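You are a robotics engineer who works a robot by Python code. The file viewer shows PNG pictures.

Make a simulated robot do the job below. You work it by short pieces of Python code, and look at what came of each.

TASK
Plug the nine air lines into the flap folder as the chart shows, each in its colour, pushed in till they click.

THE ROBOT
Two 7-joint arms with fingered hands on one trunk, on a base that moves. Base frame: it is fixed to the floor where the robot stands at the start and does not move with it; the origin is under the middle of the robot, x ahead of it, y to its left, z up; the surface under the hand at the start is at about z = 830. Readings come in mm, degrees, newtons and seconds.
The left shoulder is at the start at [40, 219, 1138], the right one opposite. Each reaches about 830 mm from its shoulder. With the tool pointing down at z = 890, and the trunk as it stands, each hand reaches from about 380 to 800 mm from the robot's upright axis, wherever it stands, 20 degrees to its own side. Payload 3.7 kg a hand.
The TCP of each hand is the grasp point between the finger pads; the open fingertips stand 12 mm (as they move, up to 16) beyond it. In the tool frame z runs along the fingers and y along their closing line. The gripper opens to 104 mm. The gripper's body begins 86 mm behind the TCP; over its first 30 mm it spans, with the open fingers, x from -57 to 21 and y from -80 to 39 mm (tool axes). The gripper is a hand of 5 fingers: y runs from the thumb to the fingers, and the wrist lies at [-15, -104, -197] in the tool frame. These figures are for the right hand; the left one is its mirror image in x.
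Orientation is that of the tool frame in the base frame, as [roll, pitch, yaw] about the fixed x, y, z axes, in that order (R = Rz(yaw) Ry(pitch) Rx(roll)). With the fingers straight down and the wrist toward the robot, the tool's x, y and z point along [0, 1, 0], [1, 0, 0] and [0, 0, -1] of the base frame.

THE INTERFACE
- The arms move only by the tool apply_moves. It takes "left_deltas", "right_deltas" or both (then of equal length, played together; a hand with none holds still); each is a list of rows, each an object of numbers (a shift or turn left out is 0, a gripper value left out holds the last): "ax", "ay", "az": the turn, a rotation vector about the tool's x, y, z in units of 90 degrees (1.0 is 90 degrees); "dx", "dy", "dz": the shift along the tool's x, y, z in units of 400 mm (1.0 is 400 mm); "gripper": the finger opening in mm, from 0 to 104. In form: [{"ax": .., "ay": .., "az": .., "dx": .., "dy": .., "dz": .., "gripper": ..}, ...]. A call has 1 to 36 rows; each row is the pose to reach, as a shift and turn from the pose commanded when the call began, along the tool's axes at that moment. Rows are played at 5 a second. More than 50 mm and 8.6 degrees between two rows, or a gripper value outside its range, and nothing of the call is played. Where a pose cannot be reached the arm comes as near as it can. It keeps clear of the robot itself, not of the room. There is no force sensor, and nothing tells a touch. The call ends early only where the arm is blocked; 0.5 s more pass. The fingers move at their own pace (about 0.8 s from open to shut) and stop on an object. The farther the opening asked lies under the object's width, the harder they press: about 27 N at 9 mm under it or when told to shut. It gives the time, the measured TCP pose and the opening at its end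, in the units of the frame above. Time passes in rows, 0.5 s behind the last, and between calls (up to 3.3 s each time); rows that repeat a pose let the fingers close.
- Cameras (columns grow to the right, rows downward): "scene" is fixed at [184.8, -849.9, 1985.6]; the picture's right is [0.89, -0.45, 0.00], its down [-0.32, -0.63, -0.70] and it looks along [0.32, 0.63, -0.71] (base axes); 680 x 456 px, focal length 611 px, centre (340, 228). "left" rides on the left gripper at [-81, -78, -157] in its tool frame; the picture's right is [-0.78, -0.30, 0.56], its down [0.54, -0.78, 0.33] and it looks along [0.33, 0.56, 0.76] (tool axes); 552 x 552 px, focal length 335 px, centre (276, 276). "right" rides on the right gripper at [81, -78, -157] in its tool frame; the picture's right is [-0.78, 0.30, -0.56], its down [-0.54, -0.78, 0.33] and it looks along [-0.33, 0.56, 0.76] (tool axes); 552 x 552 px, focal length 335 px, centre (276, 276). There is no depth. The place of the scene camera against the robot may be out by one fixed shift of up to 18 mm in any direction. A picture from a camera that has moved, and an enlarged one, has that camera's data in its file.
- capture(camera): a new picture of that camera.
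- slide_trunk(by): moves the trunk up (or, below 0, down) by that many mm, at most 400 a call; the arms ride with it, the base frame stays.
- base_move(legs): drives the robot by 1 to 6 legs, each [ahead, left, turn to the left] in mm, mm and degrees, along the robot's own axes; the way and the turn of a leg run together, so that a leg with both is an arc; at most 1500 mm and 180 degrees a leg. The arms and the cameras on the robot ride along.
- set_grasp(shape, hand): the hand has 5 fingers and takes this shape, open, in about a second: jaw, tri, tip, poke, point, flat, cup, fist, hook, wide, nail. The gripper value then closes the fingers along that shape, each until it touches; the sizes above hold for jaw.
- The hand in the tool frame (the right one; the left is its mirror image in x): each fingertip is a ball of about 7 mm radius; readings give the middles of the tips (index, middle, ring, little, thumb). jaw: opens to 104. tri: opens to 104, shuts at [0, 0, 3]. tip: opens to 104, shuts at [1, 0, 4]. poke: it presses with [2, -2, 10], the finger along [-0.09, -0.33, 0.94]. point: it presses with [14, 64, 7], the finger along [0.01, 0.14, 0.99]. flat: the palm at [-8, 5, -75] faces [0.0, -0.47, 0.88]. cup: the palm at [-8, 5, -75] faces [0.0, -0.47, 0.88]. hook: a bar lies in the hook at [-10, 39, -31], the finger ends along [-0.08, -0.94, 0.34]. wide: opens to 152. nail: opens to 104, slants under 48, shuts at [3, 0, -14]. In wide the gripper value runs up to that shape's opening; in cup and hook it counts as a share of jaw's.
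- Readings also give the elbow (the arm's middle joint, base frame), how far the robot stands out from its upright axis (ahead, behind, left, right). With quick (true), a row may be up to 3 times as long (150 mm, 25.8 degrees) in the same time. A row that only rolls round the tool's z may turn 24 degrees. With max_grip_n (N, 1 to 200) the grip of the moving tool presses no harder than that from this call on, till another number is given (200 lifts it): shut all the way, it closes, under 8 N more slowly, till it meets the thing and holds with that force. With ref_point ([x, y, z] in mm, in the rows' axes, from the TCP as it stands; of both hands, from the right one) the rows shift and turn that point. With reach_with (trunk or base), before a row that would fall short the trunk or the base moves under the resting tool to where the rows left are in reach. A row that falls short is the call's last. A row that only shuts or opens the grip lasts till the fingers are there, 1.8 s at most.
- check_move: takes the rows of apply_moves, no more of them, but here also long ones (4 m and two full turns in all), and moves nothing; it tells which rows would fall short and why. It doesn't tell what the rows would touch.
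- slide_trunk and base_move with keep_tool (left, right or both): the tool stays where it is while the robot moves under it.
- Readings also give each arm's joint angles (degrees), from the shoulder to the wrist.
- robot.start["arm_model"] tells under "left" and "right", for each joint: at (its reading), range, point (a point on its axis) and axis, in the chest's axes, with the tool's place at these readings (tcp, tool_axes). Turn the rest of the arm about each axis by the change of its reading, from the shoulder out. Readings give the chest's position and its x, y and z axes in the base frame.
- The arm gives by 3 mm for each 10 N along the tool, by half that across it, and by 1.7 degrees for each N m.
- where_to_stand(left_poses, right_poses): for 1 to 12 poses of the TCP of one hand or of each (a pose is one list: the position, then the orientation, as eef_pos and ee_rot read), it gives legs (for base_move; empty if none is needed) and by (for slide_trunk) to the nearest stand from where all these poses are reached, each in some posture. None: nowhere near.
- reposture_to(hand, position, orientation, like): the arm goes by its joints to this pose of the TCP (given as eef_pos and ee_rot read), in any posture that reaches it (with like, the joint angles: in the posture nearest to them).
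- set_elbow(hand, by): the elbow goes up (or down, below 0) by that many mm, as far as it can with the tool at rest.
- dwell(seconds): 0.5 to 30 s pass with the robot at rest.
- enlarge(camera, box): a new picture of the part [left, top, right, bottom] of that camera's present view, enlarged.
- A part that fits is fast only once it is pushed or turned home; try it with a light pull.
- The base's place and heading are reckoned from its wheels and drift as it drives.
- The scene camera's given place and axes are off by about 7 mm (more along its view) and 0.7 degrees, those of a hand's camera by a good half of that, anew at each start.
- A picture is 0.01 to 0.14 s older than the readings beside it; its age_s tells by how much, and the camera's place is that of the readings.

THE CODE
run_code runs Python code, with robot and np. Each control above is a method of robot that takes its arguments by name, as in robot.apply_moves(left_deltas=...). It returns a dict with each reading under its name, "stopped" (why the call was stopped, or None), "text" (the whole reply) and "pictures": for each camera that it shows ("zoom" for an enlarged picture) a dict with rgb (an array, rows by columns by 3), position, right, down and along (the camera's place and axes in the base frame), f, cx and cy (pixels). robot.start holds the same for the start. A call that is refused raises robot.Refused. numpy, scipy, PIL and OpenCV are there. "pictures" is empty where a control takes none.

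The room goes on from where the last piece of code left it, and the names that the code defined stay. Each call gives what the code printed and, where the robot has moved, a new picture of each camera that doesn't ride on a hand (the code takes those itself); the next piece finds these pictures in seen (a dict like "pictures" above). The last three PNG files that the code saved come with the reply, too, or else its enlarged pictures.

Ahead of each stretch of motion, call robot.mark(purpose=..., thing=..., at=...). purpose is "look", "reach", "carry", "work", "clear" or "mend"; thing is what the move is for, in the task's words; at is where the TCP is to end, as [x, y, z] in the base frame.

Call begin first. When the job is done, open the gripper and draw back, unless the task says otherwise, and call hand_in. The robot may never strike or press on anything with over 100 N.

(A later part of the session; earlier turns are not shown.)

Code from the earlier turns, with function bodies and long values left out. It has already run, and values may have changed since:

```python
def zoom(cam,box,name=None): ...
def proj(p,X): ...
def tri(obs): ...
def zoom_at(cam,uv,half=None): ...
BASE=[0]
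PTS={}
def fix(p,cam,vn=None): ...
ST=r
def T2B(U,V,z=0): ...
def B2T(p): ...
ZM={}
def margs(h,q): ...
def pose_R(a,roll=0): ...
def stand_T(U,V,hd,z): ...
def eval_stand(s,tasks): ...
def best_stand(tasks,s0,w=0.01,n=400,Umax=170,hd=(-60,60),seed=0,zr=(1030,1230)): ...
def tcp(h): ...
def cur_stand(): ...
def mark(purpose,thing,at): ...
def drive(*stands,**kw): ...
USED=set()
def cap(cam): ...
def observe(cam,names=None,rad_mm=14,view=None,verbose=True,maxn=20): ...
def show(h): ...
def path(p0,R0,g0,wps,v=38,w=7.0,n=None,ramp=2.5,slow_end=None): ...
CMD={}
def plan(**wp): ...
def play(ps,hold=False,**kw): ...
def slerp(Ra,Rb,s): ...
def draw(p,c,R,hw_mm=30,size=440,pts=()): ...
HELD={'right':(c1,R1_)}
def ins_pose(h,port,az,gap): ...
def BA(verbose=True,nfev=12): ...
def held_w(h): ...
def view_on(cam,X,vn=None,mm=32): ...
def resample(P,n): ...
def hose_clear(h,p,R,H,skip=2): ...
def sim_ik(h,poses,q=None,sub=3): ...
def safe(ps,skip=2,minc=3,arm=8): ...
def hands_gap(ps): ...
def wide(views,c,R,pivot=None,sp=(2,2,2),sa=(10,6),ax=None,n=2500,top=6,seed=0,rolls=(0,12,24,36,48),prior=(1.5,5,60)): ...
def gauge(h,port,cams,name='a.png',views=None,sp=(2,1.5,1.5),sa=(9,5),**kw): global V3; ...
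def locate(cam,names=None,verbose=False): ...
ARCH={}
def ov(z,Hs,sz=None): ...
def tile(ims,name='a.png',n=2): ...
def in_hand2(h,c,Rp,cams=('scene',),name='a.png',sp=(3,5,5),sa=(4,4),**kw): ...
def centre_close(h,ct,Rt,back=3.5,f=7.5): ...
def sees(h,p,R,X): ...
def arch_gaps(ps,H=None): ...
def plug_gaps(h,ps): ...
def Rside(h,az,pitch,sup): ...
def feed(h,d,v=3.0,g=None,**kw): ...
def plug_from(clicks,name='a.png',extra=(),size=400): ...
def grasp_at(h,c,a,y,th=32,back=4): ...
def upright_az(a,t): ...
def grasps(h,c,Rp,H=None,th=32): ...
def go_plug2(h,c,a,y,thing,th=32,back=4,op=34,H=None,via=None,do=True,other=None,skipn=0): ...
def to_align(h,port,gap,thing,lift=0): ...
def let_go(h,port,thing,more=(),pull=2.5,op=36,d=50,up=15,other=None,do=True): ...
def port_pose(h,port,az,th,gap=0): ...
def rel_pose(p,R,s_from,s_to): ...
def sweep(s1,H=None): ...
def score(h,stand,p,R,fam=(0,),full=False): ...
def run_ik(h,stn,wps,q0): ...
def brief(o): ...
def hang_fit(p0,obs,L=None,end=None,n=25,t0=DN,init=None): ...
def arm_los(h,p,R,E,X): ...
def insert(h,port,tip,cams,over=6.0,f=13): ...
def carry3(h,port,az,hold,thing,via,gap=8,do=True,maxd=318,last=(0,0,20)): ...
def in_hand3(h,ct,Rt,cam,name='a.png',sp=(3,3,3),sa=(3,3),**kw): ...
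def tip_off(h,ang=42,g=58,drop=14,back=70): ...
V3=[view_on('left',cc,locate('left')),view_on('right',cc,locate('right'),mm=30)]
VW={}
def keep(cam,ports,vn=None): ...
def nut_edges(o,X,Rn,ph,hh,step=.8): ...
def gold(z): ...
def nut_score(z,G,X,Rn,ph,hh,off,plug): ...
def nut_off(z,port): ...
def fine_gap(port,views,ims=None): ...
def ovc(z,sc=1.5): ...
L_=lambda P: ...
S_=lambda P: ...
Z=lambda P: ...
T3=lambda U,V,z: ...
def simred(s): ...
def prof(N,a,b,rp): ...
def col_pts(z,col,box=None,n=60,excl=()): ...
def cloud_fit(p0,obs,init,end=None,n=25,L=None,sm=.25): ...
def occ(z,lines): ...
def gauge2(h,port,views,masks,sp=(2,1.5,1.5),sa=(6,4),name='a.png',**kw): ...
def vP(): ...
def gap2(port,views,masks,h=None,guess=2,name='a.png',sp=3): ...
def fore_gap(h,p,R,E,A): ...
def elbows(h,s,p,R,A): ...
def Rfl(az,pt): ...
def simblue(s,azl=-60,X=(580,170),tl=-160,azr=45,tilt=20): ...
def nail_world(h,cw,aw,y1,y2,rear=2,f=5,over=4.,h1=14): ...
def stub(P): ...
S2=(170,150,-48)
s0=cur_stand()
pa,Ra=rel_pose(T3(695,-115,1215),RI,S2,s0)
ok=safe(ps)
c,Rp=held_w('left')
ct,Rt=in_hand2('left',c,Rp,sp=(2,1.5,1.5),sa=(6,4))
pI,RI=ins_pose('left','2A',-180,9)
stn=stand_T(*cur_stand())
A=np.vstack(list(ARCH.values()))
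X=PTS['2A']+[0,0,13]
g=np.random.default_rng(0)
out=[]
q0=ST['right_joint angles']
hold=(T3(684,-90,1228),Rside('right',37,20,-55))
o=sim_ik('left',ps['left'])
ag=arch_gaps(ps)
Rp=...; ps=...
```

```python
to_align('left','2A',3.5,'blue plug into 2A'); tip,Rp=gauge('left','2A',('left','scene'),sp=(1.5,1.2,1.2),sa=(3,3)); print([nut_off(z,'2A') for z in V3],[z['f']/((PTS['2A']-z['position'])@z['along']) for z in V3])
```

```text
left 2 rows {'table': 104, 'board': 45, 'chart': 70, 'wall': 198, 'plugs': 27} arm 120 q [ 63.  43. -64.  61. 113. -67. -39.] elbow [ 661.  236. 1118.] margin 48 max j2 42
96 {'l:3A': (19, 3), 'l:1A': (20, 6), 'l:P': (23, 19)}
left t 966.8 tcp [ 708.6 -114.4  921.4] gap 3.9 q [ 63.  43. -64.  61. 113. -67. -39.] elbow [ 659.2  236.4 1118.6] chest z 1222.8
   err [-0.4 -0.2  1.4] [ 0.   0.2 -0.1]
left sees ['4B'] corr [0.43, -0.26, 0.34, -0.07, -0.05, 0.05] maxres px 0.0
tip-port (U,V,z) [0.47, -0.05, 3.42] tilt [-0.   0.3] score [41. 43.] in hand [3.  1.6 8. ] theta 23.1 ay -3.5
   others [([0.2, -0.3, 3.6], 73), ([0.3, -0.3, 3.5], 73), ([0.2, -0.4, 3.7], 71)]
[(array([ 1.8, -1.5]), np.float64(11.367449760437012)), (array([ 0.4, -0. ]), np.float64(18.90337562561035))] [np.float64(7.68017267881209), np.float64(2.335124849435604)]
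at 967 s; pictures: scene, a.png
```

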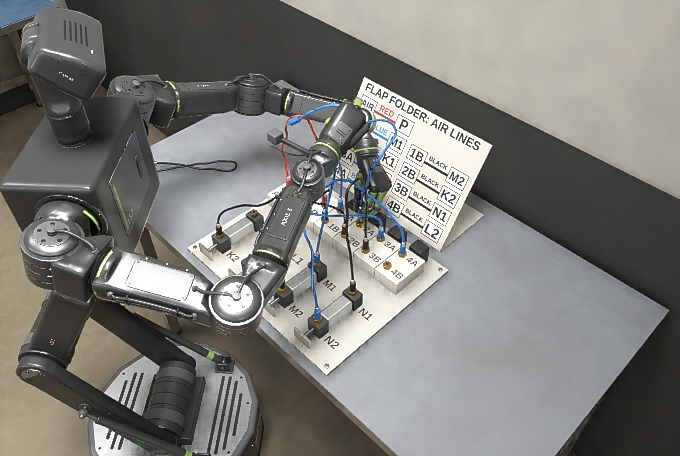

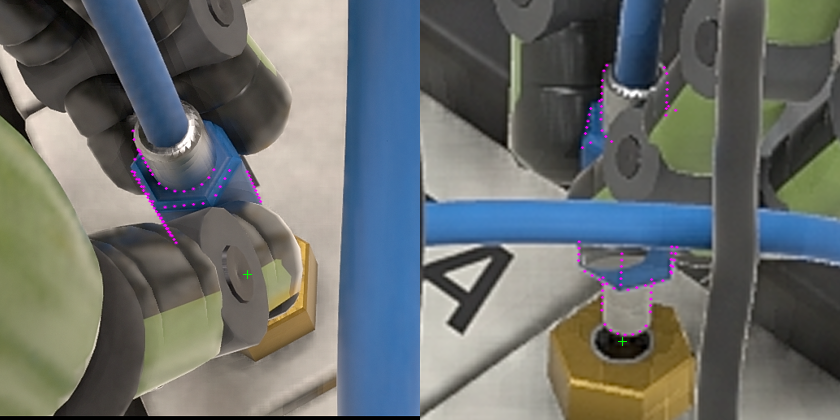

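```python
insert('left','2A',tip,('left','scene'))
```

```text
tcp [ 709.2 -114.8  911.7] lag [ 0.7 -0.6  2.1] tips [-9.1, 8.4, 4.2] [9.1, 10.7, 5.1] [-0.9, -10.7, 2.8]
left sees ['4B'] corr [0.87, -0.08, 0.18, -0.03, -0.09, 0.1] maxres px 0.0
tip-port (U,V,z) [0.21, -0.34, -5.08] tilt [-1.8  1.7] score [41. 34.] in hand [2.6 2.2 6.9] theta 21.1 ay -4.9
   others [([0.1, 0.8, -5.0], 75), ([-0.3, 0.1, -5.0], 68), ([-0.8, -0.5, -4.8], 64)]
tcp [ 708.7 -116.1  903.4] lag [ 2.  -2.2  8.7] tips [-9.2, 7.4, 2.9] [10.9, 10.2, 4.3] [-2.2, -10.5, 2.7]
left sees ['4B'] corr [1.11, 0.04, 0.06, -0.0, -0.1, 0.13] maxres px 0.0
2A gap 3.59 tilt [-0.9  1.4] score [32. 23.] [np.float64(5.7), np.float64(4.9)]
at 970 s; pictures: scene, b.png, a.png
```

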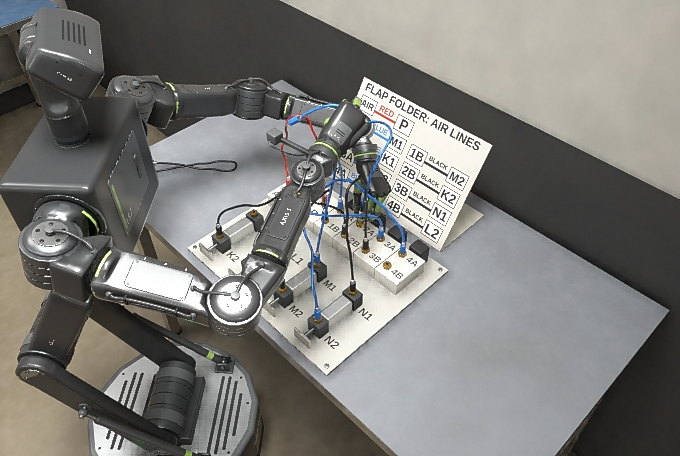

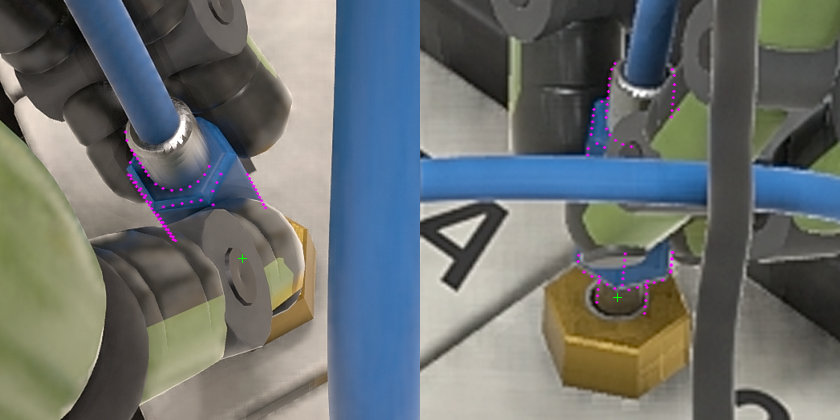

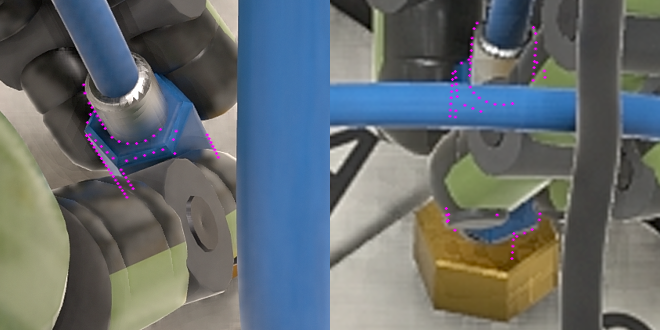

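```python
feed('left',T3(-1.2,2.2,-.6));V_=[view_on(c_,PTS['2A']+[0,0,13],locate(c_) if c_!='scene' else None) for c_ in ('left','scene')];g=gap2('2A',V_,[None]*2,'left',guess=1,sp=1.2)
```

```text
tcp [ 707.7 -113.7  901.1] lag [ 2.2 -2.   7. ] rot [-0.4  0.2 -0.1] tips [-9.2, 7.4, 2.9] [9.4, 11.1, 3.4] [-2.2, -10.5, 2.7]
left sees ['4B'] corr [0.73, 0.12, -0.06, 0.02, -0.07, 0.09] maxres px 0.0
2A gap -0.02 front [-0.2 -0.7 -0. ] tilt [-0.2  0.9] score [29. 16.] [np.float64(0.2), np.float64(0.4), np.float64(-0.1)]
in hand [2.4 3.1 5.3]
at 971 s; pictures: scene, a.png
```

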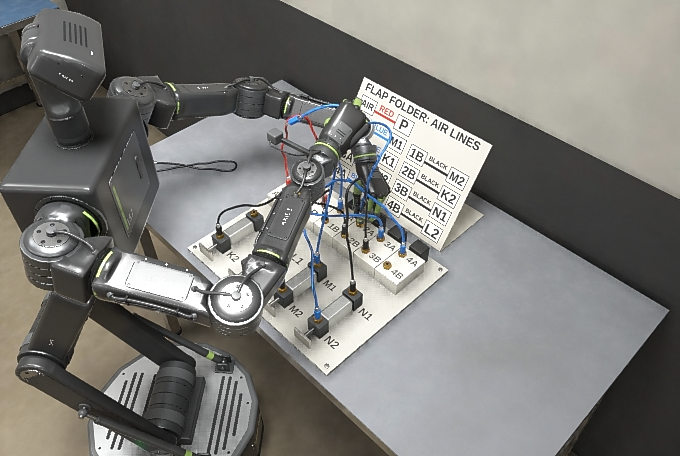

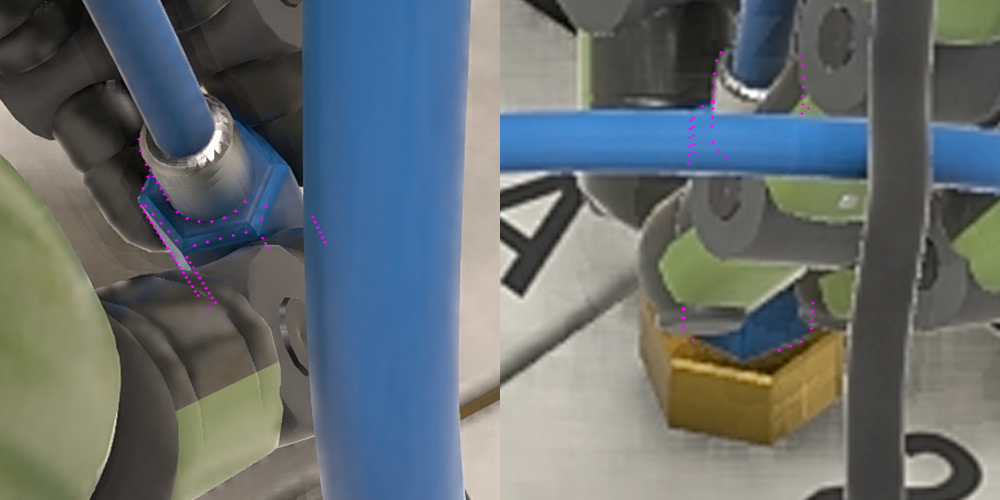

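```python
USED.add('2A');za=zoom_at('scene',(296,120));zd=zoom_at('right',(48,500),52);zs_=fix(zoom('scene',[270,90,450,210]),'scene');fl_,fr_=fix(cap('left'),'left'),fix(cap('right'),'right');tile([za,zd,zs_,fr_,fl_],'a.png',2);print(ST['right_fingertips'])
```

```text
[[9.2, 2.9, 4.0], [-8.3, 4.8, 5.3], [-24.0, -3.4, -65.2], [-37.9, -6.0, -69.7], [-0.1, -11.8, 4.2]]
at 971 s; pictures: a.png
```

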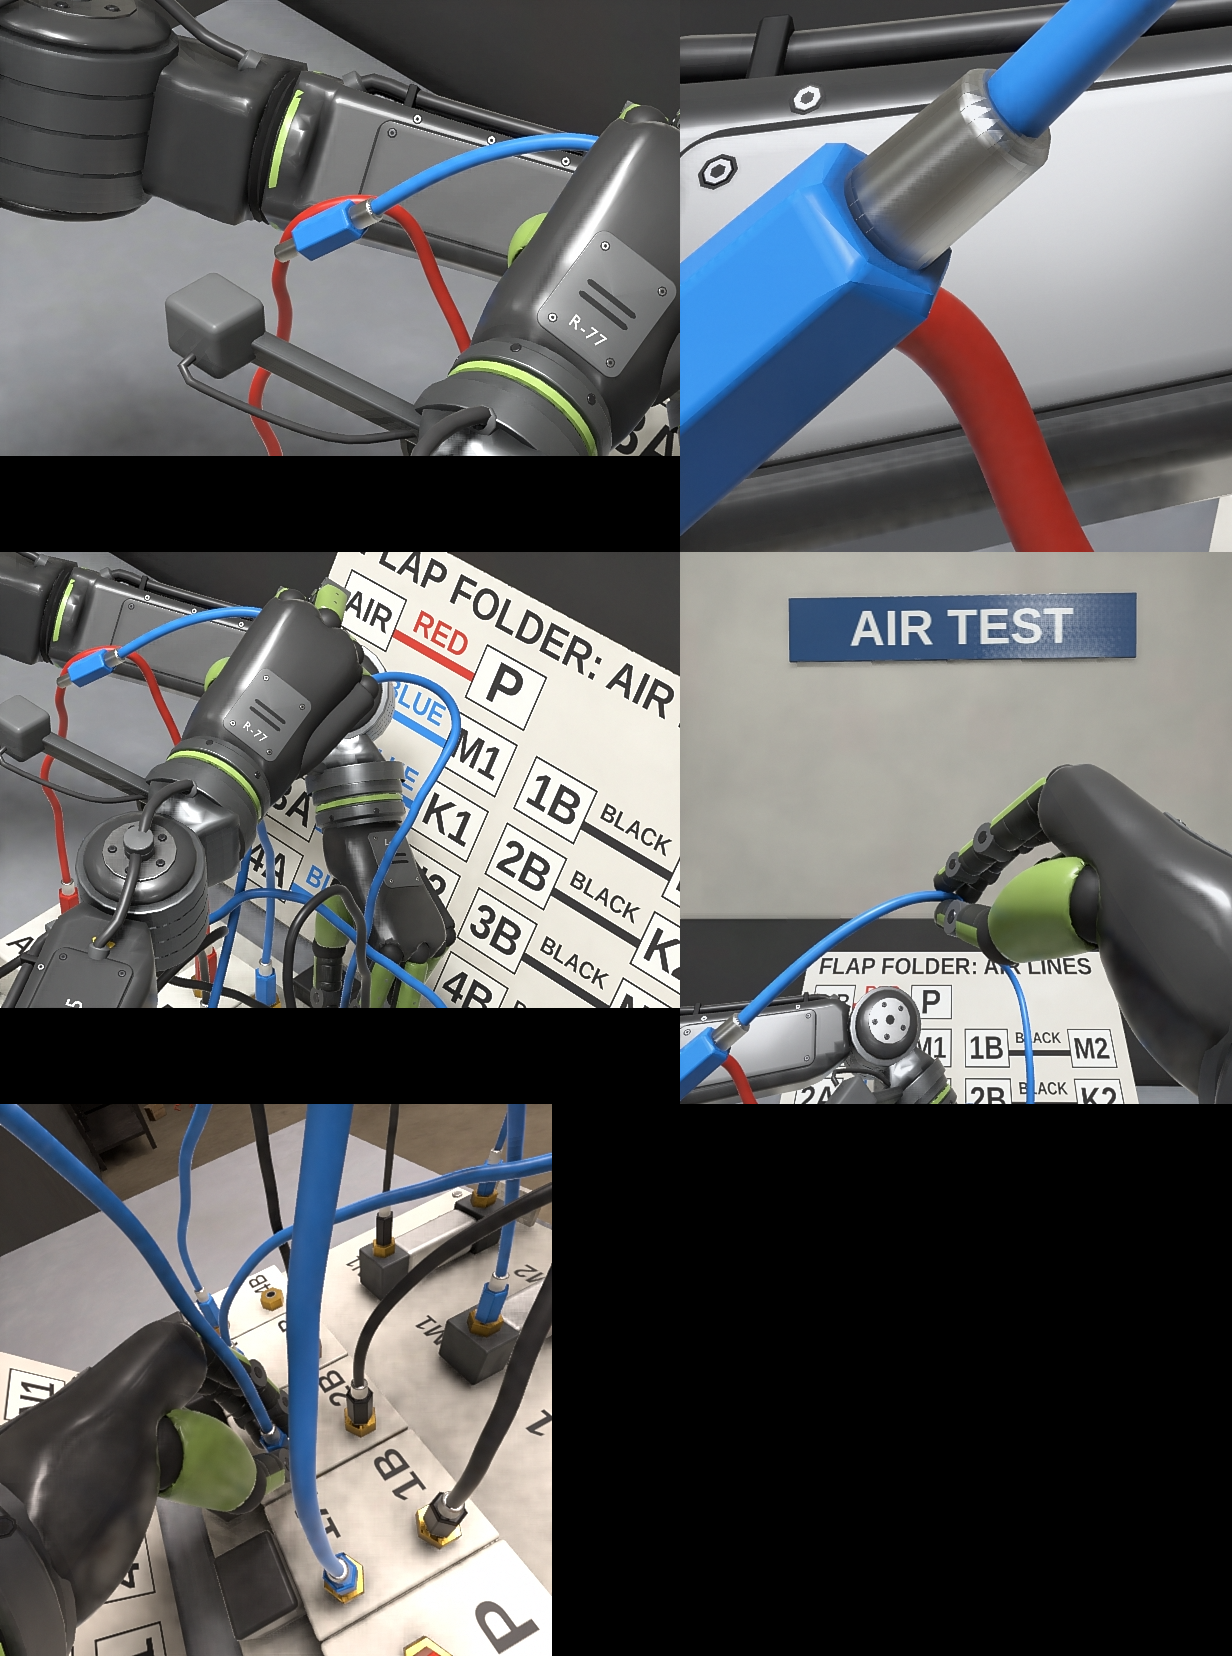

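```python
F1,F2=fix(dict(za,base=BASE[0]),'scene'),fix(dict(zd,base=BASE[0]),'right');F1['slack']=.15;Cu,e=tri([(F1,373,209),(F2,1008-680,108)]);print(B2T(Cu),e);a=T3(-48,62,-62);a/=np.linalg.norm(a)
F2=view_on('right',Cu+a*12,mm=22)
fs=wide([F1,F2],Cu+a*27,pose_R(a),pivot=Cu,sp=(1.5,1.5,1.5),sa=(8,8),n=4000,prior=(3,10,60));c,Rp,sc,off=fs[0];print(B2T(c),B2T(Rp[:,0]*100),np.round(sc));tile([draw(z,c+o,Rp,size=400) for z,o in zip([F1,F2],off)],'a.png',2)
Cu=c-Rp[:,0]*27;pr=tcp('right')[0];B0=PTS['2A']+[0,0,40]
H=hang_fit(Cu,[(zs_,[(122,103),(180,72),(220,61),(258,59)]),(zs_,[(378,128),(405,126),(440,140),(457,165),(450,200),(420,250),(390,300),(373,345),(367,385),(350,430)]),(fr_,[(65,470),(130,405),(200,355),(262,343)]),(fr_,[(330,418),(345,450),(350,500),(350,548)]),(fl_,[(2,10),(70,60),(140,135),(200,220),(245,280),(270,325)])],end=B0,init=np.array([Cu,pr,T3(790,-130,1150),T3(730,-130,1020),B0]))
tile([ov(zs_,[H]),ov(fr_,[H]),ov(fl_,[H])],'b.png',3);Hr=resample(H,100);Y=grasps('left',c,Rp,H=Hr)
for k in range(6):
    p,R,t=grasp_at('left',c,Rp[:,0],Y[k],31,4.5);print(k,upright_az(Rp[:,0],t),int(score('left',stand_T(*cur_stand()),p,R)),hands_gap({'left':[(p,R)]}),B2T(p+R@ZM['left']['wt']).round(),arch_gaps({'left':[(p,R,0)]}))
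```

```text
[ 628.2   -2.8 1189.4] [0.5, 0.5]
[ 621.8   15.3 1174.4] [-40.5  70.9 -57.7] [105.  53.]
cost 39 [[630, -4, 1189], [652, -29, 1212], [675, -59, 1225], [701, -88, 1217], [723, -105, 1188], [754, -117, 1166], [780, -134, 1141], [760, -143, 1108], [735, -139, 1077], [716, -136, 1041], [711, -133, 1001], [707, -126, 962], [706, -115, 923]]
4 az -127 reach 1 hands 38 hose (14, 8) room 234 {}
5 az 173 reach 4 hands 24 hose (14, 8) room 179 {'l:P': (30, 12)}
0 113 -29 11 [ 805. -124. 1167.] {'l:1A': (10, 14)}
1 53 -30 -12 [ 673. -208. 1156.] {'l:1A': (5, 17), 'l:3B': (-3, 18), 'l:4A': (30, 18)}
2 -7 -23 -55 [ 559. -188. 1260.] {}
3 -67 -24 1 [ 576.  -85. 1376.] {}
4 -127 0 37 [ 707.   -1. 1387.] {}
5 173 4 22 [ 821.  -20. 1283.] {'l:P': (32, 12)}
at 971 s; pictures: a.png, b.png
```

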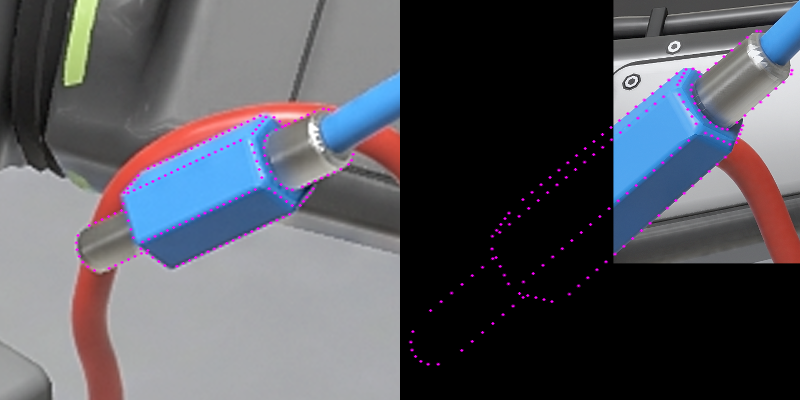

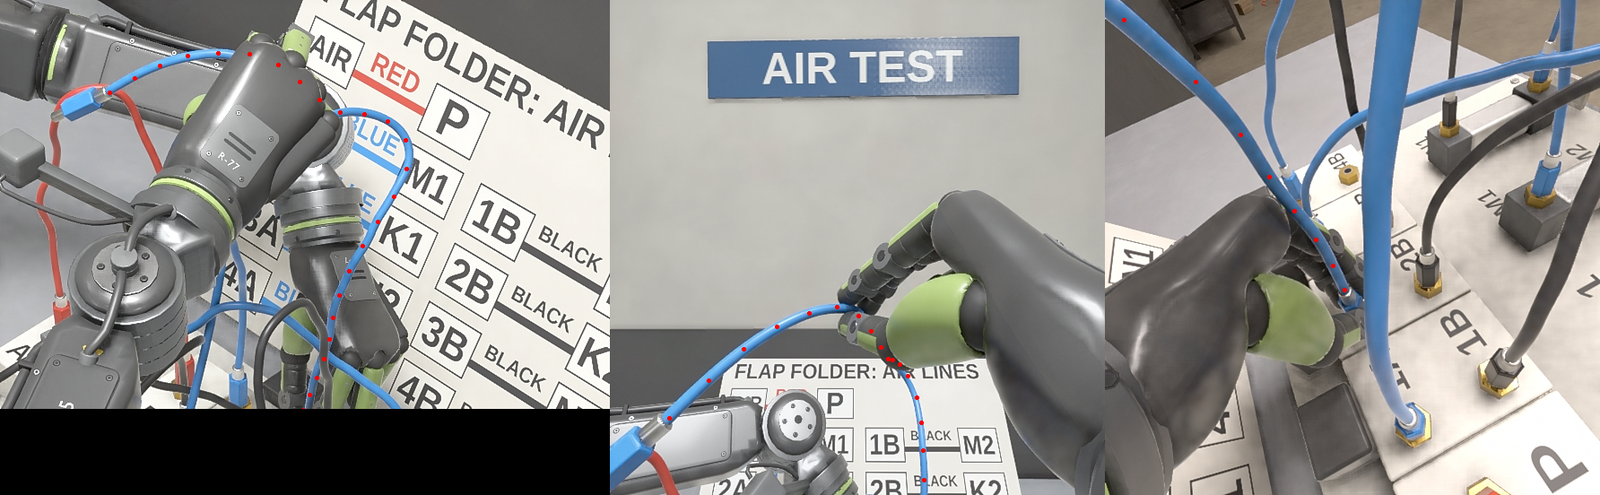

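```python
cU,RU=c,Rp;pg,Rg,tg=grasp_at('left',cU,RU[:,0],Y[4],31,4.5);pr,Rr=tcp('right')
print(score('left',stand_T(*cur_stand()),pg,Rg,full=True))
tasks=[('left',[(pg,Rg)],(0,)),('left',[(pg-tg*45,Rg)],(0,)),('left',[port_pose('left','K1',t,28) for t in (-105,-120,-135)],(0,)),('right',[(pr,Rr)],(0,))]
s,sc=best_stand(tasks,cur_stand(),n=200,hd=(-50,10),zr=(1200,1228));print(s.round(),sc)
for s in [(170,150,-30,1222),(150,150,-20,1222),(120,100,-20,1222),(100,150,-10,1222),(120,200,-20,1222),(100,100,-35,1222),(60,150,-20,1222)]: print(s,np.round(eval_stand(s,tasks)))
```

```text
(np.float64(0.4121439389117256), array([ 104.2,   51.3,  -79.7,   88.9,  111.5, -114.6,   70.1]))
[ 167.   74.  -26. 1228.] [16. 13. 13. 32.]
(170, 150, -30, 1222) [15. 11. 11. 40.]
(150, 150, -20, 1222) [ 8.  4. 21. 35.]
(120, 100, -20, 1222) [ 8.  4. 25. 39.]
(100, 150, -10, 1222) [-99. -99.  40.  37.]
(120, 200, -20, 1222) [-99. -99.  31.  46.]
(100, 100, -35, 1222) [12. -0. 19. 31.]
(60, 150, -20, 1222) [-99. -99.  40.  38.]
at 971 s; pictures: none, as the robot has not moved
```

```python
p,R=tcp('left');Hp=np.vstack([Hr,[cU+RU[:,0]*s for s in (-14,0,14,27)]]);Rw=slerp(R,Rg,.55)
more=[(T3(755,-62,975),R,36,24),(T3(772,5,1100),slerp(R,Rw,.35),38,32),(T3(722,62,1228),Rw,38,28)]
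ps=let_go('left','2A','blue line 2A-K1',more=more,d=26,up=12,do=False);o=sim_ik('left',ps['left'])
print('own hose',[hose_clear('left',a,b,Hp,0)[0] for a,b,_ in ps['left']]);print('forearm-red',[fore_gap('left',a[0],a[1],e[1],ARCH['P']) for a,e in zip(ps['left'],o)]);print([int(margs('left',a[0])) for a in o])
print([int(score('left',stand_T(*s),*ps['left'][-1][:2])) for s in (cur_stand(),(165,80,-26,1222))],sees('left',*ps['left'][-1][:2],cU))
```

```text
left 24 rows {'table': 82, 'board': 25, 'chart': 45, 'wall': 148, 'plugs': 21} arm 102 q [ 104.   60.  -68.   75.  107. -112.   21.] elbow [ 672.  318. 1269.] margin 3 max j2 60
96 {'l:3A': (17, 3), 'l:1A': (17, 6), 'l:P': (15, 19)}
own hose [0, 0, 0, 0, 0, 0, 2, 12, 17, 19, 20, 30, 42, 52, 63, 68, 71, 73, 80, 89, 93, 91, 89, 89]
forearm-red [26, 26, 26, 26, 26, 26, 27, 32, 37, 48, 61, 75, 87, 101, 117, 133, 148, 161, 174, 186, 197, 208, 213, 215]
[49, 49, 49, 49, 49, 49, 49, 47, 44, 43, 41, 39, 38, 35, 33, 29, 26, 22, 18, 14, 10, 6, 3, 3]
[5, 19] (array([424., 281.]), 265, np.True_)
at 971 s; pictures: scene
```

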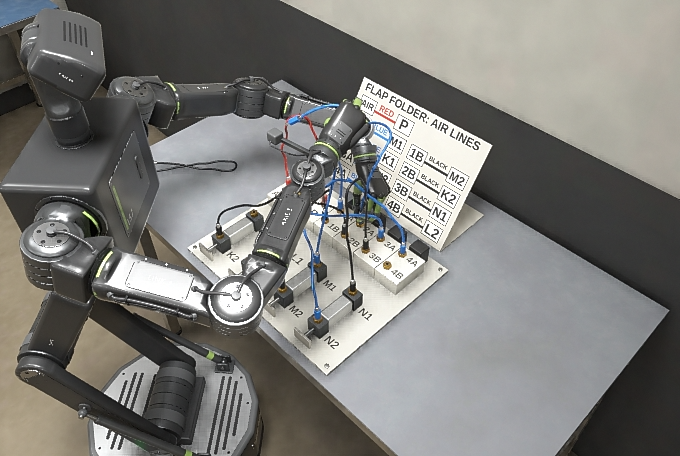

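```python
Rw=slerp(R,Rg,.35);more=[(T3(755,-62,975),R,36,24),(T3(772,5,1100),slerp(R,Rw,.35),38,32),(T3(722,62,1225),Rw,38,28)]
ps=let_go('left','2A','blue line 2A-K1',more=more,d=26,up=12,do=True)
VW['2A']=[];keep('scene',['2A']);keep('left',['2A']);ims=[];print(fine_gap('2A',VW['2A'],ims));tile(ims,'a.png',3);tile([ovc(fix(cap('left'),'left')),cap('right')],'b.png',2)
```

```text
left 24 rows {'table': 82, 'board': 25, 'chart': 45, 'wall': 144, 'plugs': 21} arm 102 q [  99.   63.  -64.   77.  112. -106.    7.] elbow [ 670.  335. 1255.] margin 9 max j2 63
90 {'l:3A': (17, 3), 'l:1A': (17, 6), 'l:P': (15, 19)}
left t 976.8 tcp [ 723.3   61.1 1224.2] gap 38.7 q [  97.   63.  -60.   77.  111. -107.    8.] elbow [ 669.8  334.3 1254.6] chest z 1224.6
   err [ 1.3 -0.9 -0.8] [ 0.   0.5 -0.1]
2A kept scene 1551
left sees ['4B', 'L2'] corr [-0.14, 0.0, 0.76, -0.06, 0.13, 0.13] maxres px 0.01
2A front [[-0.51, 0.06, -0.42], [-0.03, 0.5, -1.11], [-0.28, 0.08, -0.12]] tilt [-1.4  1.6] [61.]
-0.4154306440801747
at 977 s; pictures: scene, a.png, b.png
```

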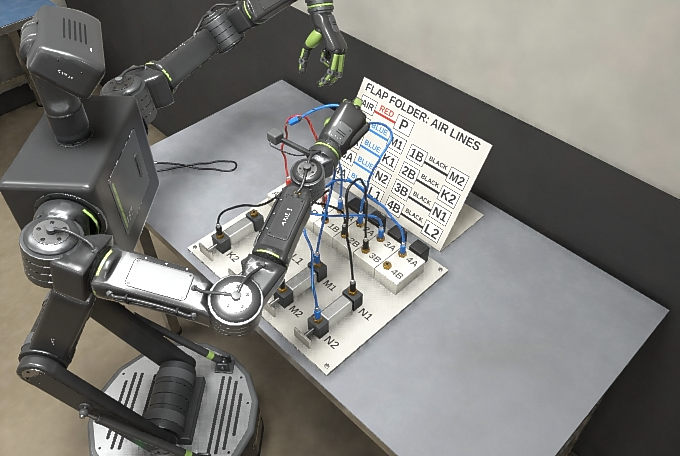

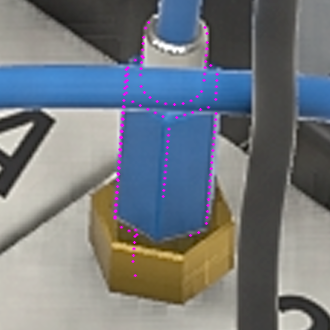

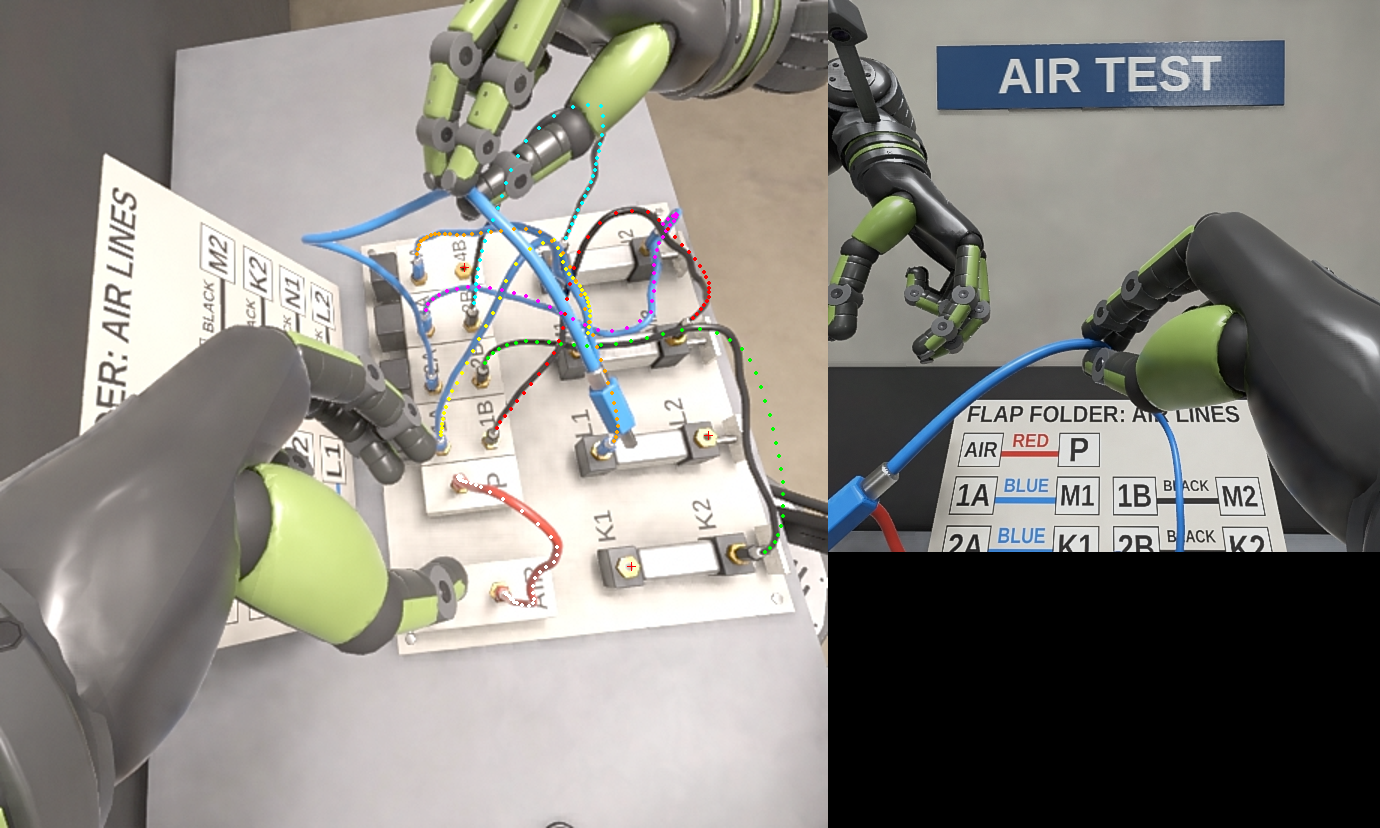

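```python
print([(s,np.round(eval_stand(s,tasks)).tolist()) for s in [(160,85,-26,1224),(155,60,-24,1224),(150,70,-28,1224),(165,50,-20,1224)]])
mark('reach','blue line 2A-K1',pg);r=drive((160,65,-24),keep_tool='both');CMD.clear();show('left');show('right');print(ST['right_fingertips']);observe('left');BA()
za=zoom_at('scene',(296,120));zb_=zoom_at('left',proj(fix(cap('left'),'left'),cU),46);tile([za,zb_,cap('right')],'a.png',3)
```

```text
[((160, 85, -26, 1224), [15.0, 11.0, 13.0, 35.0]), ((155, 60, -24, 1224), [14.0, 11.0, 15.0, 33.0]), ((150, 70, -28, 1224), [15.0, 12.0, 14.0, 38.0]), ((165, 50, -20, 1224), [14.0, 11.0, 16.0, 27.0])]
legs [[36.5, -73.9, 23.6]] -> [ 161.9   67.   -23.8 1222.8]
left t 980.7 tcp [ 725.5   66.1 1224.8] gap 38.7 q [ 102.   33.  -67.   51.  110. -109.  -12.] elbow [ 591.4  289.1 1286.9] chest z 1222.8
right t 980.7 tcp [ 687.8  -84.2 1228. ] gap 0.1 q [ 74.  32. -74. 112. -12. -36. 118.] elbow [ 293.4 -397.3 1152.4] chest z 1222.8
[[9.2, 2.9, 4.0], [-8.3, 4.8, 5.3], [-24.0, -3.4, -65.2], [-37.9, -6.0, -69.7], [-0.1, -11.8, 4.2]]
left [('4B', (-0.2, 1.5)), ('L2', (1.1, 1.3))]
BA cost 396.8 n 2179 h [882.5 882.5 827.8] {'scene': [-13.0, 0.97, -8.29, -0.5, -0.24, -0.14], 'left': [0.04, -1.57, -1.14, 0.31, 0.13, -0.06], 'right': [-4.05, -1.38, 2.12, -0.11, 0.14, 0.39]} drift [11.39, 3.09, -0.24] last vn [[-0.6, -0.0, 0.8, -0.0, 0.1, 0.0], [0.0, 0.0, -0.7, 0.1, -0.0, -0.0]] maxres 2.1
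at 981 s; pictures: scene, a.png
```

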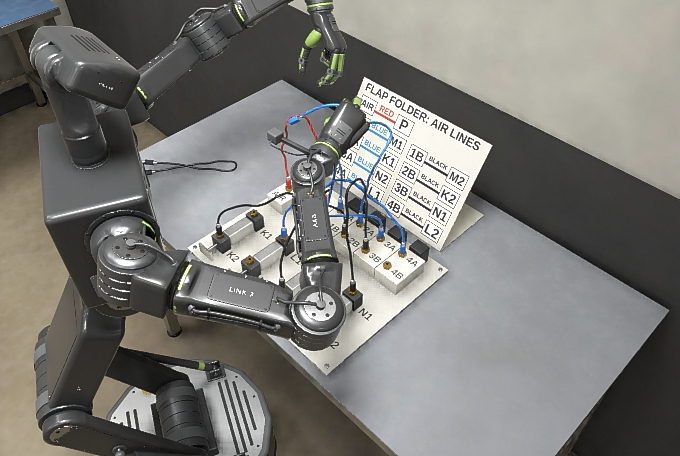

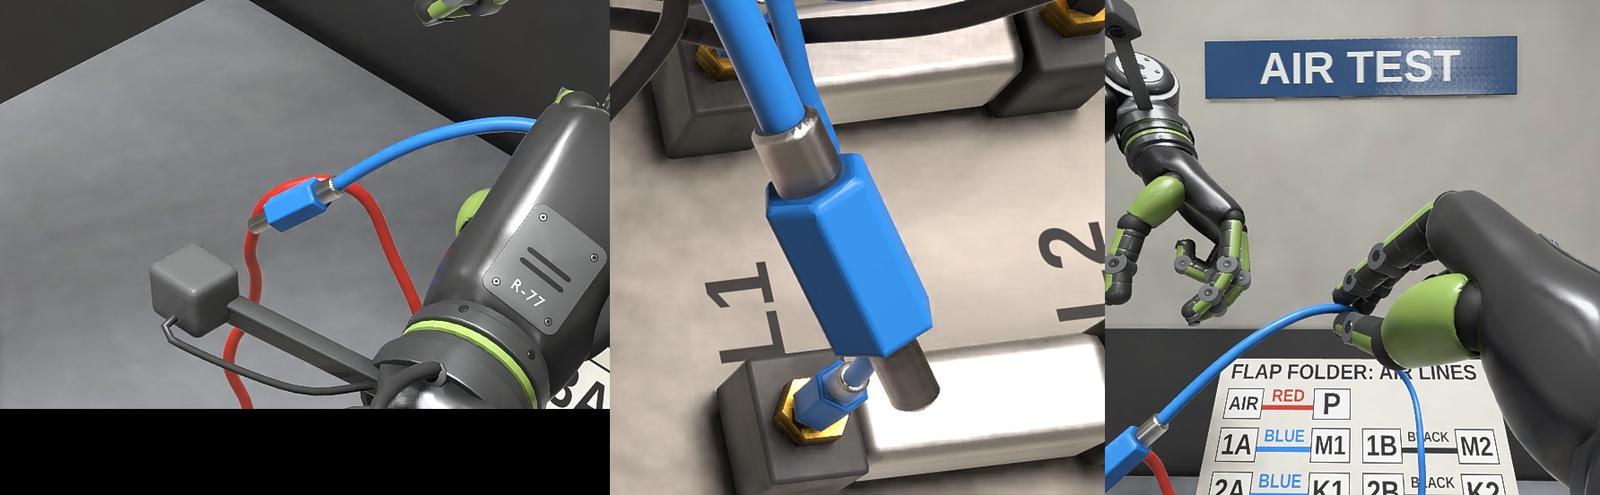

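```python
c,Rp=plug_from([('scene',za,(369,207),(329,229)),('left',zb_,(195,136),(265,284))],name='b.png');Y=grasps('left',c,Rp,H=Hr)
k=min(range(6),key=lambda k:abs(upright_az(Rp[:,0],grasp_at('left',c,Rp[:,0],Y[k])[2])+130));print(k)
pg,Rg,ps=go_plug2('left',c,Rp[:,0],Y[k],'blue line 2A-K1',th=32,back=4.5,H=Hr+(c-cU))
p,R=tcp('left')
if np.linalg.norm(p-pg)<5: ct,Rt=in_hand3('left',R.T@(c-p),R.T@Rp,'scene');print('roll',np.degrees(np.arctan2(Rt[1,2],Rt[1,1]))%60)
```

```text
left sees ['4B', 'L2'] corr [-0.01, -0.12, -0.7, 0.06, -0.02, 0.0] maxres px 0.01
clicks [1.3, 1.3] [0.5, 0.5] len 22.2
plug [ 623.6   16.5 1173.6] axis [-0.4, 0.7, -0.59] score [101. 108.]
4 az -129 reach 16 hands 38 hose (17, 8) room 233 {'l:P': (39, 11)}
4
left 14 rows {'table': 334, 'board': 273, 'chart': 220, 'wall': 204, 'plugs': 233} arm 271 q [ 106.   29.  -86.   73.  112. -111.   50.] elbow [ 595.  264. 1304.] margin 1 max j2 33
hands 38 {'l:P': (38, 0)} [82, 80, 76, 72, 68, 64, 60, 54, 49, 41, 32, 24, 17, 14]
left t 984.6 tcp [ 626.8   12.2 1177.9] gap 35.2 q [ 113.   29.  -98.   74.  119. -105.   48.] elbow [ 582.7  266.1 1335.1] chest z 1221.2
   err [-0.8 -0.4 -0.4] [-0.1 -0.   0.1]
own [0.8 1.8 5.2] [102.] other [5.1 2.1 7.4] [101.] -> [1.2 2.2 6. ] theta 31.6 ay 0.4 | back 3.1 off-axis 0.5 side 2.2
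roll 59.73145569721497
at 985 s; pictures: scene, b.png, a.png
```

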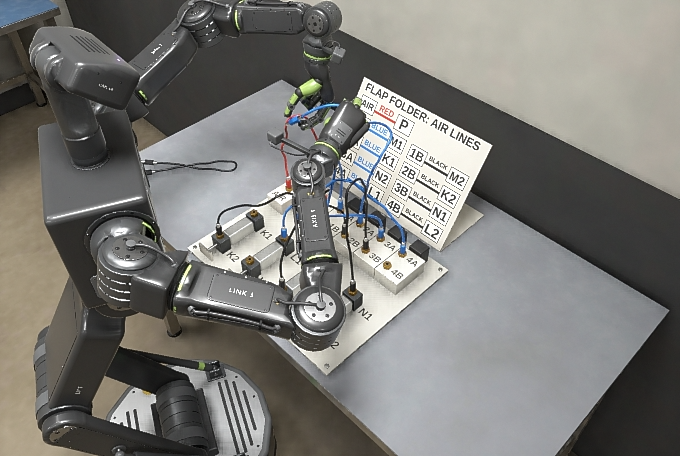

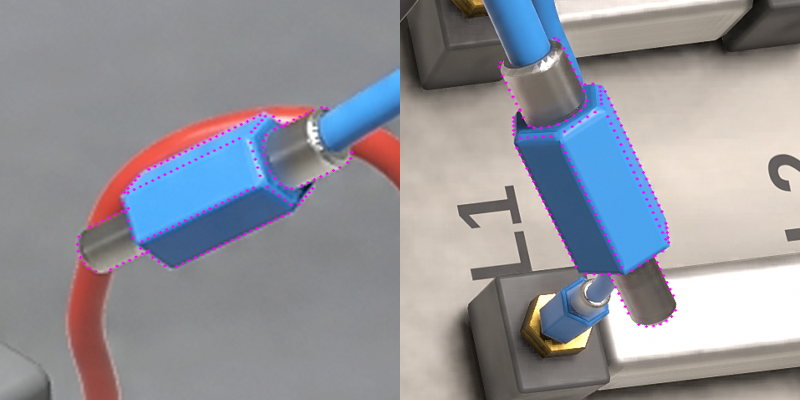

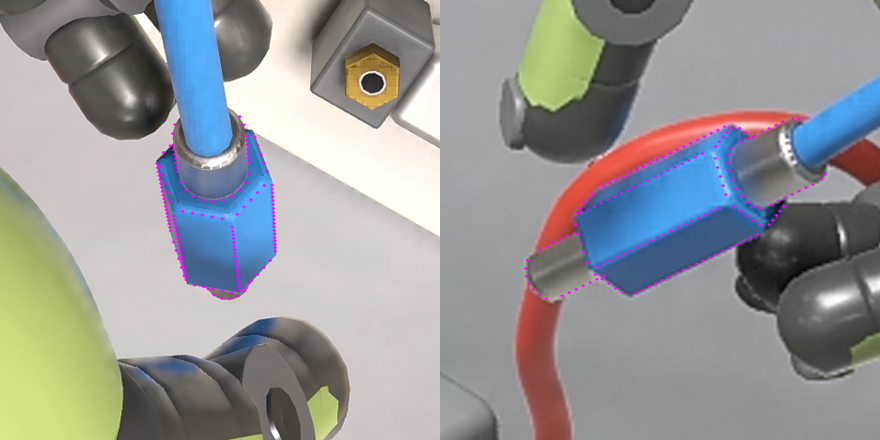

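```python
c,Rp=centre_close('left',ct,Rt,back=4.5);T=np.array(ST['left_fingertips']);w=(T[0,1]+T[1,1])/2-T[4,1];print(w);p,R=tcp('left');HELD['left']=(R.T@(c-p),R.T@Rp)
X=PTS['K1']+[0,0,15];pK,RK=ins_pose('left','K1',-125,14);print(int(score('left',stand_T(*cur_stand()),pK,RK)))
for ang,back in [(32,100),(32,70),(20,100)]:
    rows=tip_off('right',ang=ang,g=56,drop=8,back=back);o=sim_ik('right',rows);print(ang,back,B2T(rows[-1][0]).round(),'los',arm_los('right',*rows[-1][:2],o[-1][1],X),sees('right',*rows[-1][:2],X),arch_gaps({'right':rows}),hands_gap({'right':rows}),o[-1][0].round())
```

```text
left t 986.5 tcp [ 627.6   11.4 1176.9] gap 9.0 q [ 113.   29.  -98.   73.  119. -105.   48.] elbow [ 580.9  267.2 1332.1] chest z 1221.2
[-7.7, 9.8, 3.7] [8.4, 11.6, 4.3] [0.1, -13.6, 2.9]
24.299999999999997
7
32 100 [ 607. -151. 1230.] los -2 (array([-11., 564.]), 541, False) {} 39 [ 136.   41. -132.  110.   41.    7.  110.]
32 70 [ 631. -132. 1230.] los -14 (array([-24., 601.]), 528, False) {} 39 [ 132.   37. -129.  106.   42.    5.  110.]
20 100 [ 607. -151. 1230.] los 53 (array([-87., 699.]), 516, False) {} 39 [ 108.   53. -101.  118.   28.  -13.  107.]
at 986 s; pictures: scene
```

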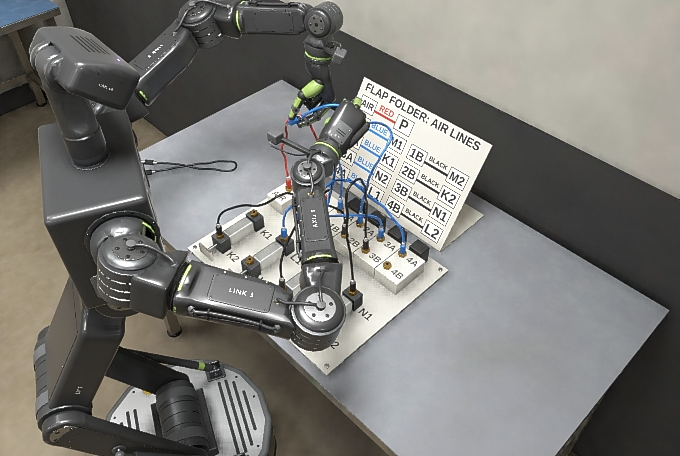

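```python
rows=tip_off('right',ang=20,g=56,drop=8,back=100);ps={'right':rows};ok=safe(ps)
if ok:
    mark('clear','blue line 2A-K1',rows[-1][0]);play(ps);print(ST['left_fingertips'])
    tile([cap('left'),cap('right')],'b.png',2);c,Rp=held_w('left');ct,Rt=in_hand2('left',c,Rp,sp=(2,1.5,1.5),sa=(8,7));HELD['left']=(ct,Rt)
```

```text
right 10 rows {'table': 325, 'board': 272, 'chart': 309, 'wall': 372, 'plugs': 231} arm 212 q [ 108.   53. -101.  118.   28.  -13.  107.] elbow [ 194. -454. 1282.] margin 25 max j2 52
right t 990.1 tcp [ 607.1 -151.2 1228.7] gap 54.4 q [ 107.   53. -100.  119.   30.  -14.  104.] elbow [ 191.1 -452.8 1277.3] chest z 1220.8
   err [-0.2 -0.6 -1.5] [-0.1 -0.  -0.2]
[[-8.8, 9.1, 3.5], [7.8, 11.3, 4.2], [24.2, -4.9, -63.9], [36.4, -6.1, -70.1], [-0.1, -12.4, 3.0]]
in hand [ 3.8 -1.1  8.3] theta 27.9 ay -14.3 | pinch is back 6.5 off-axis -0.9 side -1.1 score [41. 63.] off [[-0.0, 0.0, 0.0], [0.8, -1.1, -0.2]]
    {'index': [-12.4, 8.9, 10.2], 'middle': [-4.8, -5.5, 12.4], 'thumb': [-3.5, 1.0, -11.3]}
at 991 s; pictures: scene, b.png, a.png
```

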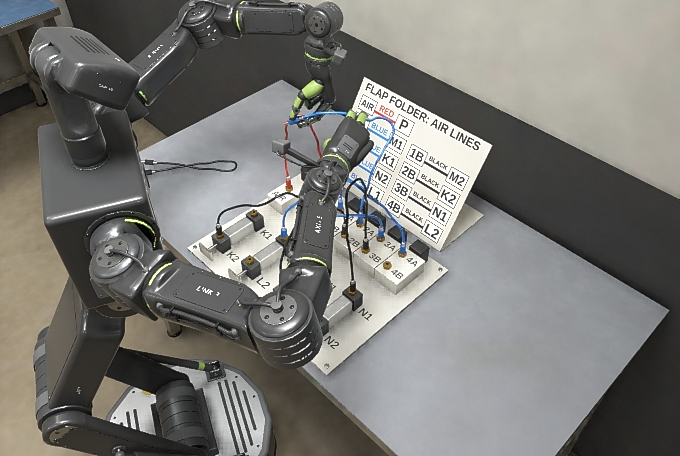

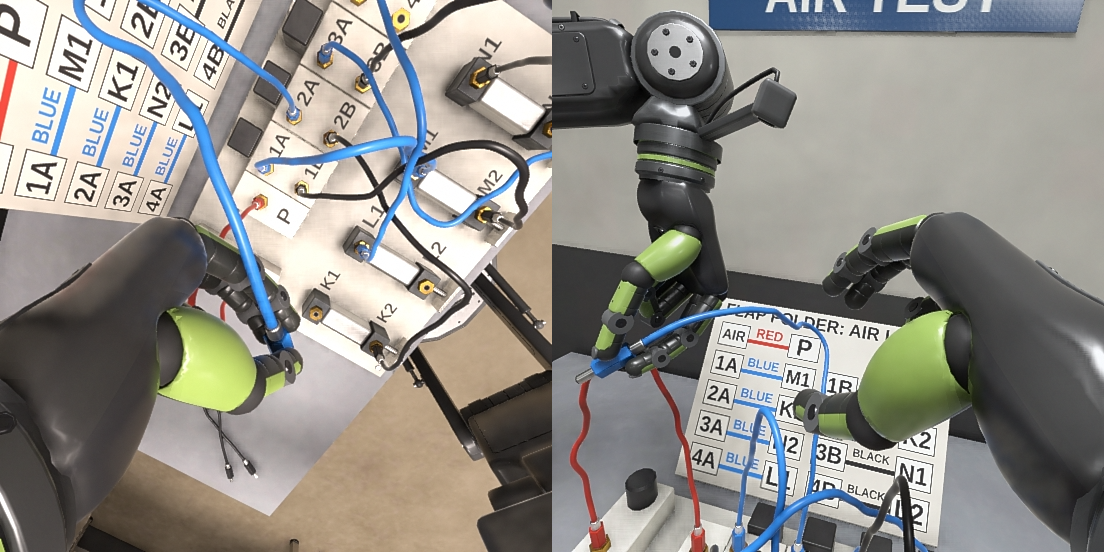

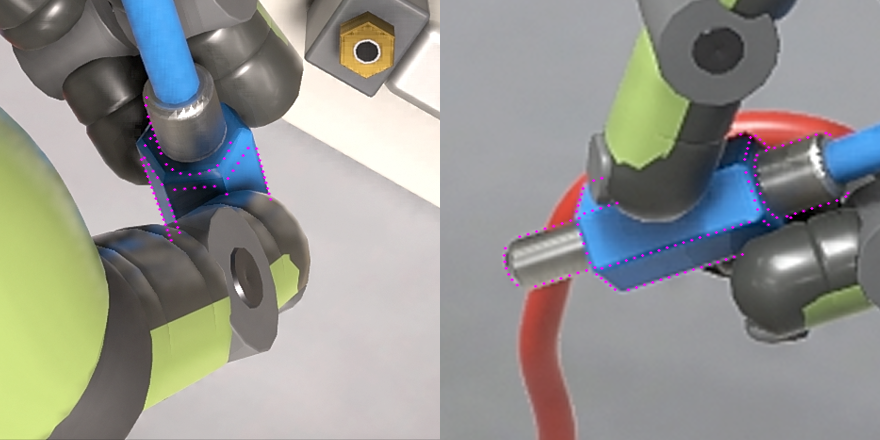

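```python
pI,RI=ins_pose('left','K1',-138,14);p0,R0_=tcp('left')
ps={'left':path(p0,R0_,0,[(T3(568,68,1135),slerp(R0_,RI,.4),0,26),(T3(543,103,1030),slerp(R0_,RI,.85),0,26),(pI+T3(0,0,22),RI,0,22),(pI,RI,0,12)])};ok=safe(ps);print(hands_gap(ps),arch_gaps(ps),plug_gaps('left',ps));o=sim_ik('left',ps['left']);print([int(margs('left',a[0])) for a in o],[int(a[0][1]) for a in o])
if ok and hands_gap(ps)>20 and min([v[0] for v in arch_gaps(ps).values()]+[99])>5 and max(a[0][1] for a in o)<84:
    mark('carry','blue line 2A-K1',pI);play(ps);print(ST['left_fingertips'])
    tip,Rp=gauge('left','K1',('left','scene'),sp=(2,2,2),sa=(10,9),n=4000);tile([cap('left'),cap('right')],'b.png',2)
```

```text
left 17 rows {'table': 109, 'board': 57, 'chart': 239, 'wall': 305, 'plugs': 58} arm 231 q [  70.   81. -100.  118.  140.  -31.  -52.] elbow [ 471.  504. 1195.] margin 11 max j2 83
83 {'l:P': (16, 13)} {'3A': 197, '2B': 106, '1B': 172, '1A': 127, '3B': 224, '4A': 120, 'P': 68}
[11, 14, 20, 25, 31, 29, 24, 20, 18, 17, 18, 19, 21, 23, 25, 24, 24] [30, 34, 42, 48, 55, 61, 67, 73, 78, 82, 83, 83, 83, 82, 81, 80, 80]
left t 994.9 tcp [538.5 105.7 932.6] gap 8.8 q [ 68.  81. -98. 119. 138. -31. -50.] elbow [ 470.5  504.5 1193.8] chest z 1221.7
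   err [-0.   1.  -0.1] [ 0.1 -0.1 -0.1]
[[-8.9, 8.7, 3.4], [9.1, 9.8, 4.3], [24.2, -4.9, -63.9], [36.4, -6.1, -70.1], [-0.5, -12.2, 2.3]]
left sees ['4B', 'L2'] corr [-0.74, 1.6, -0.01, 0.04, -0.11, 0.09] maxres px 0.01
tip-port (U,V,z) [-2.47, 0.8, 18.62] tilt [-1.3 -2.2] score [44. 33.] in hand [ 0.2 -1.2  4.8] theta 25.9 ay -12.6
   others [([-2.5, 0.9, 18.5], 76), ([-2.6, 0.9, 18.4], 75), ([-2.4, 1.2, 18.5], 74)]
at 995 s; pictures: scene, a.png, b.png
```

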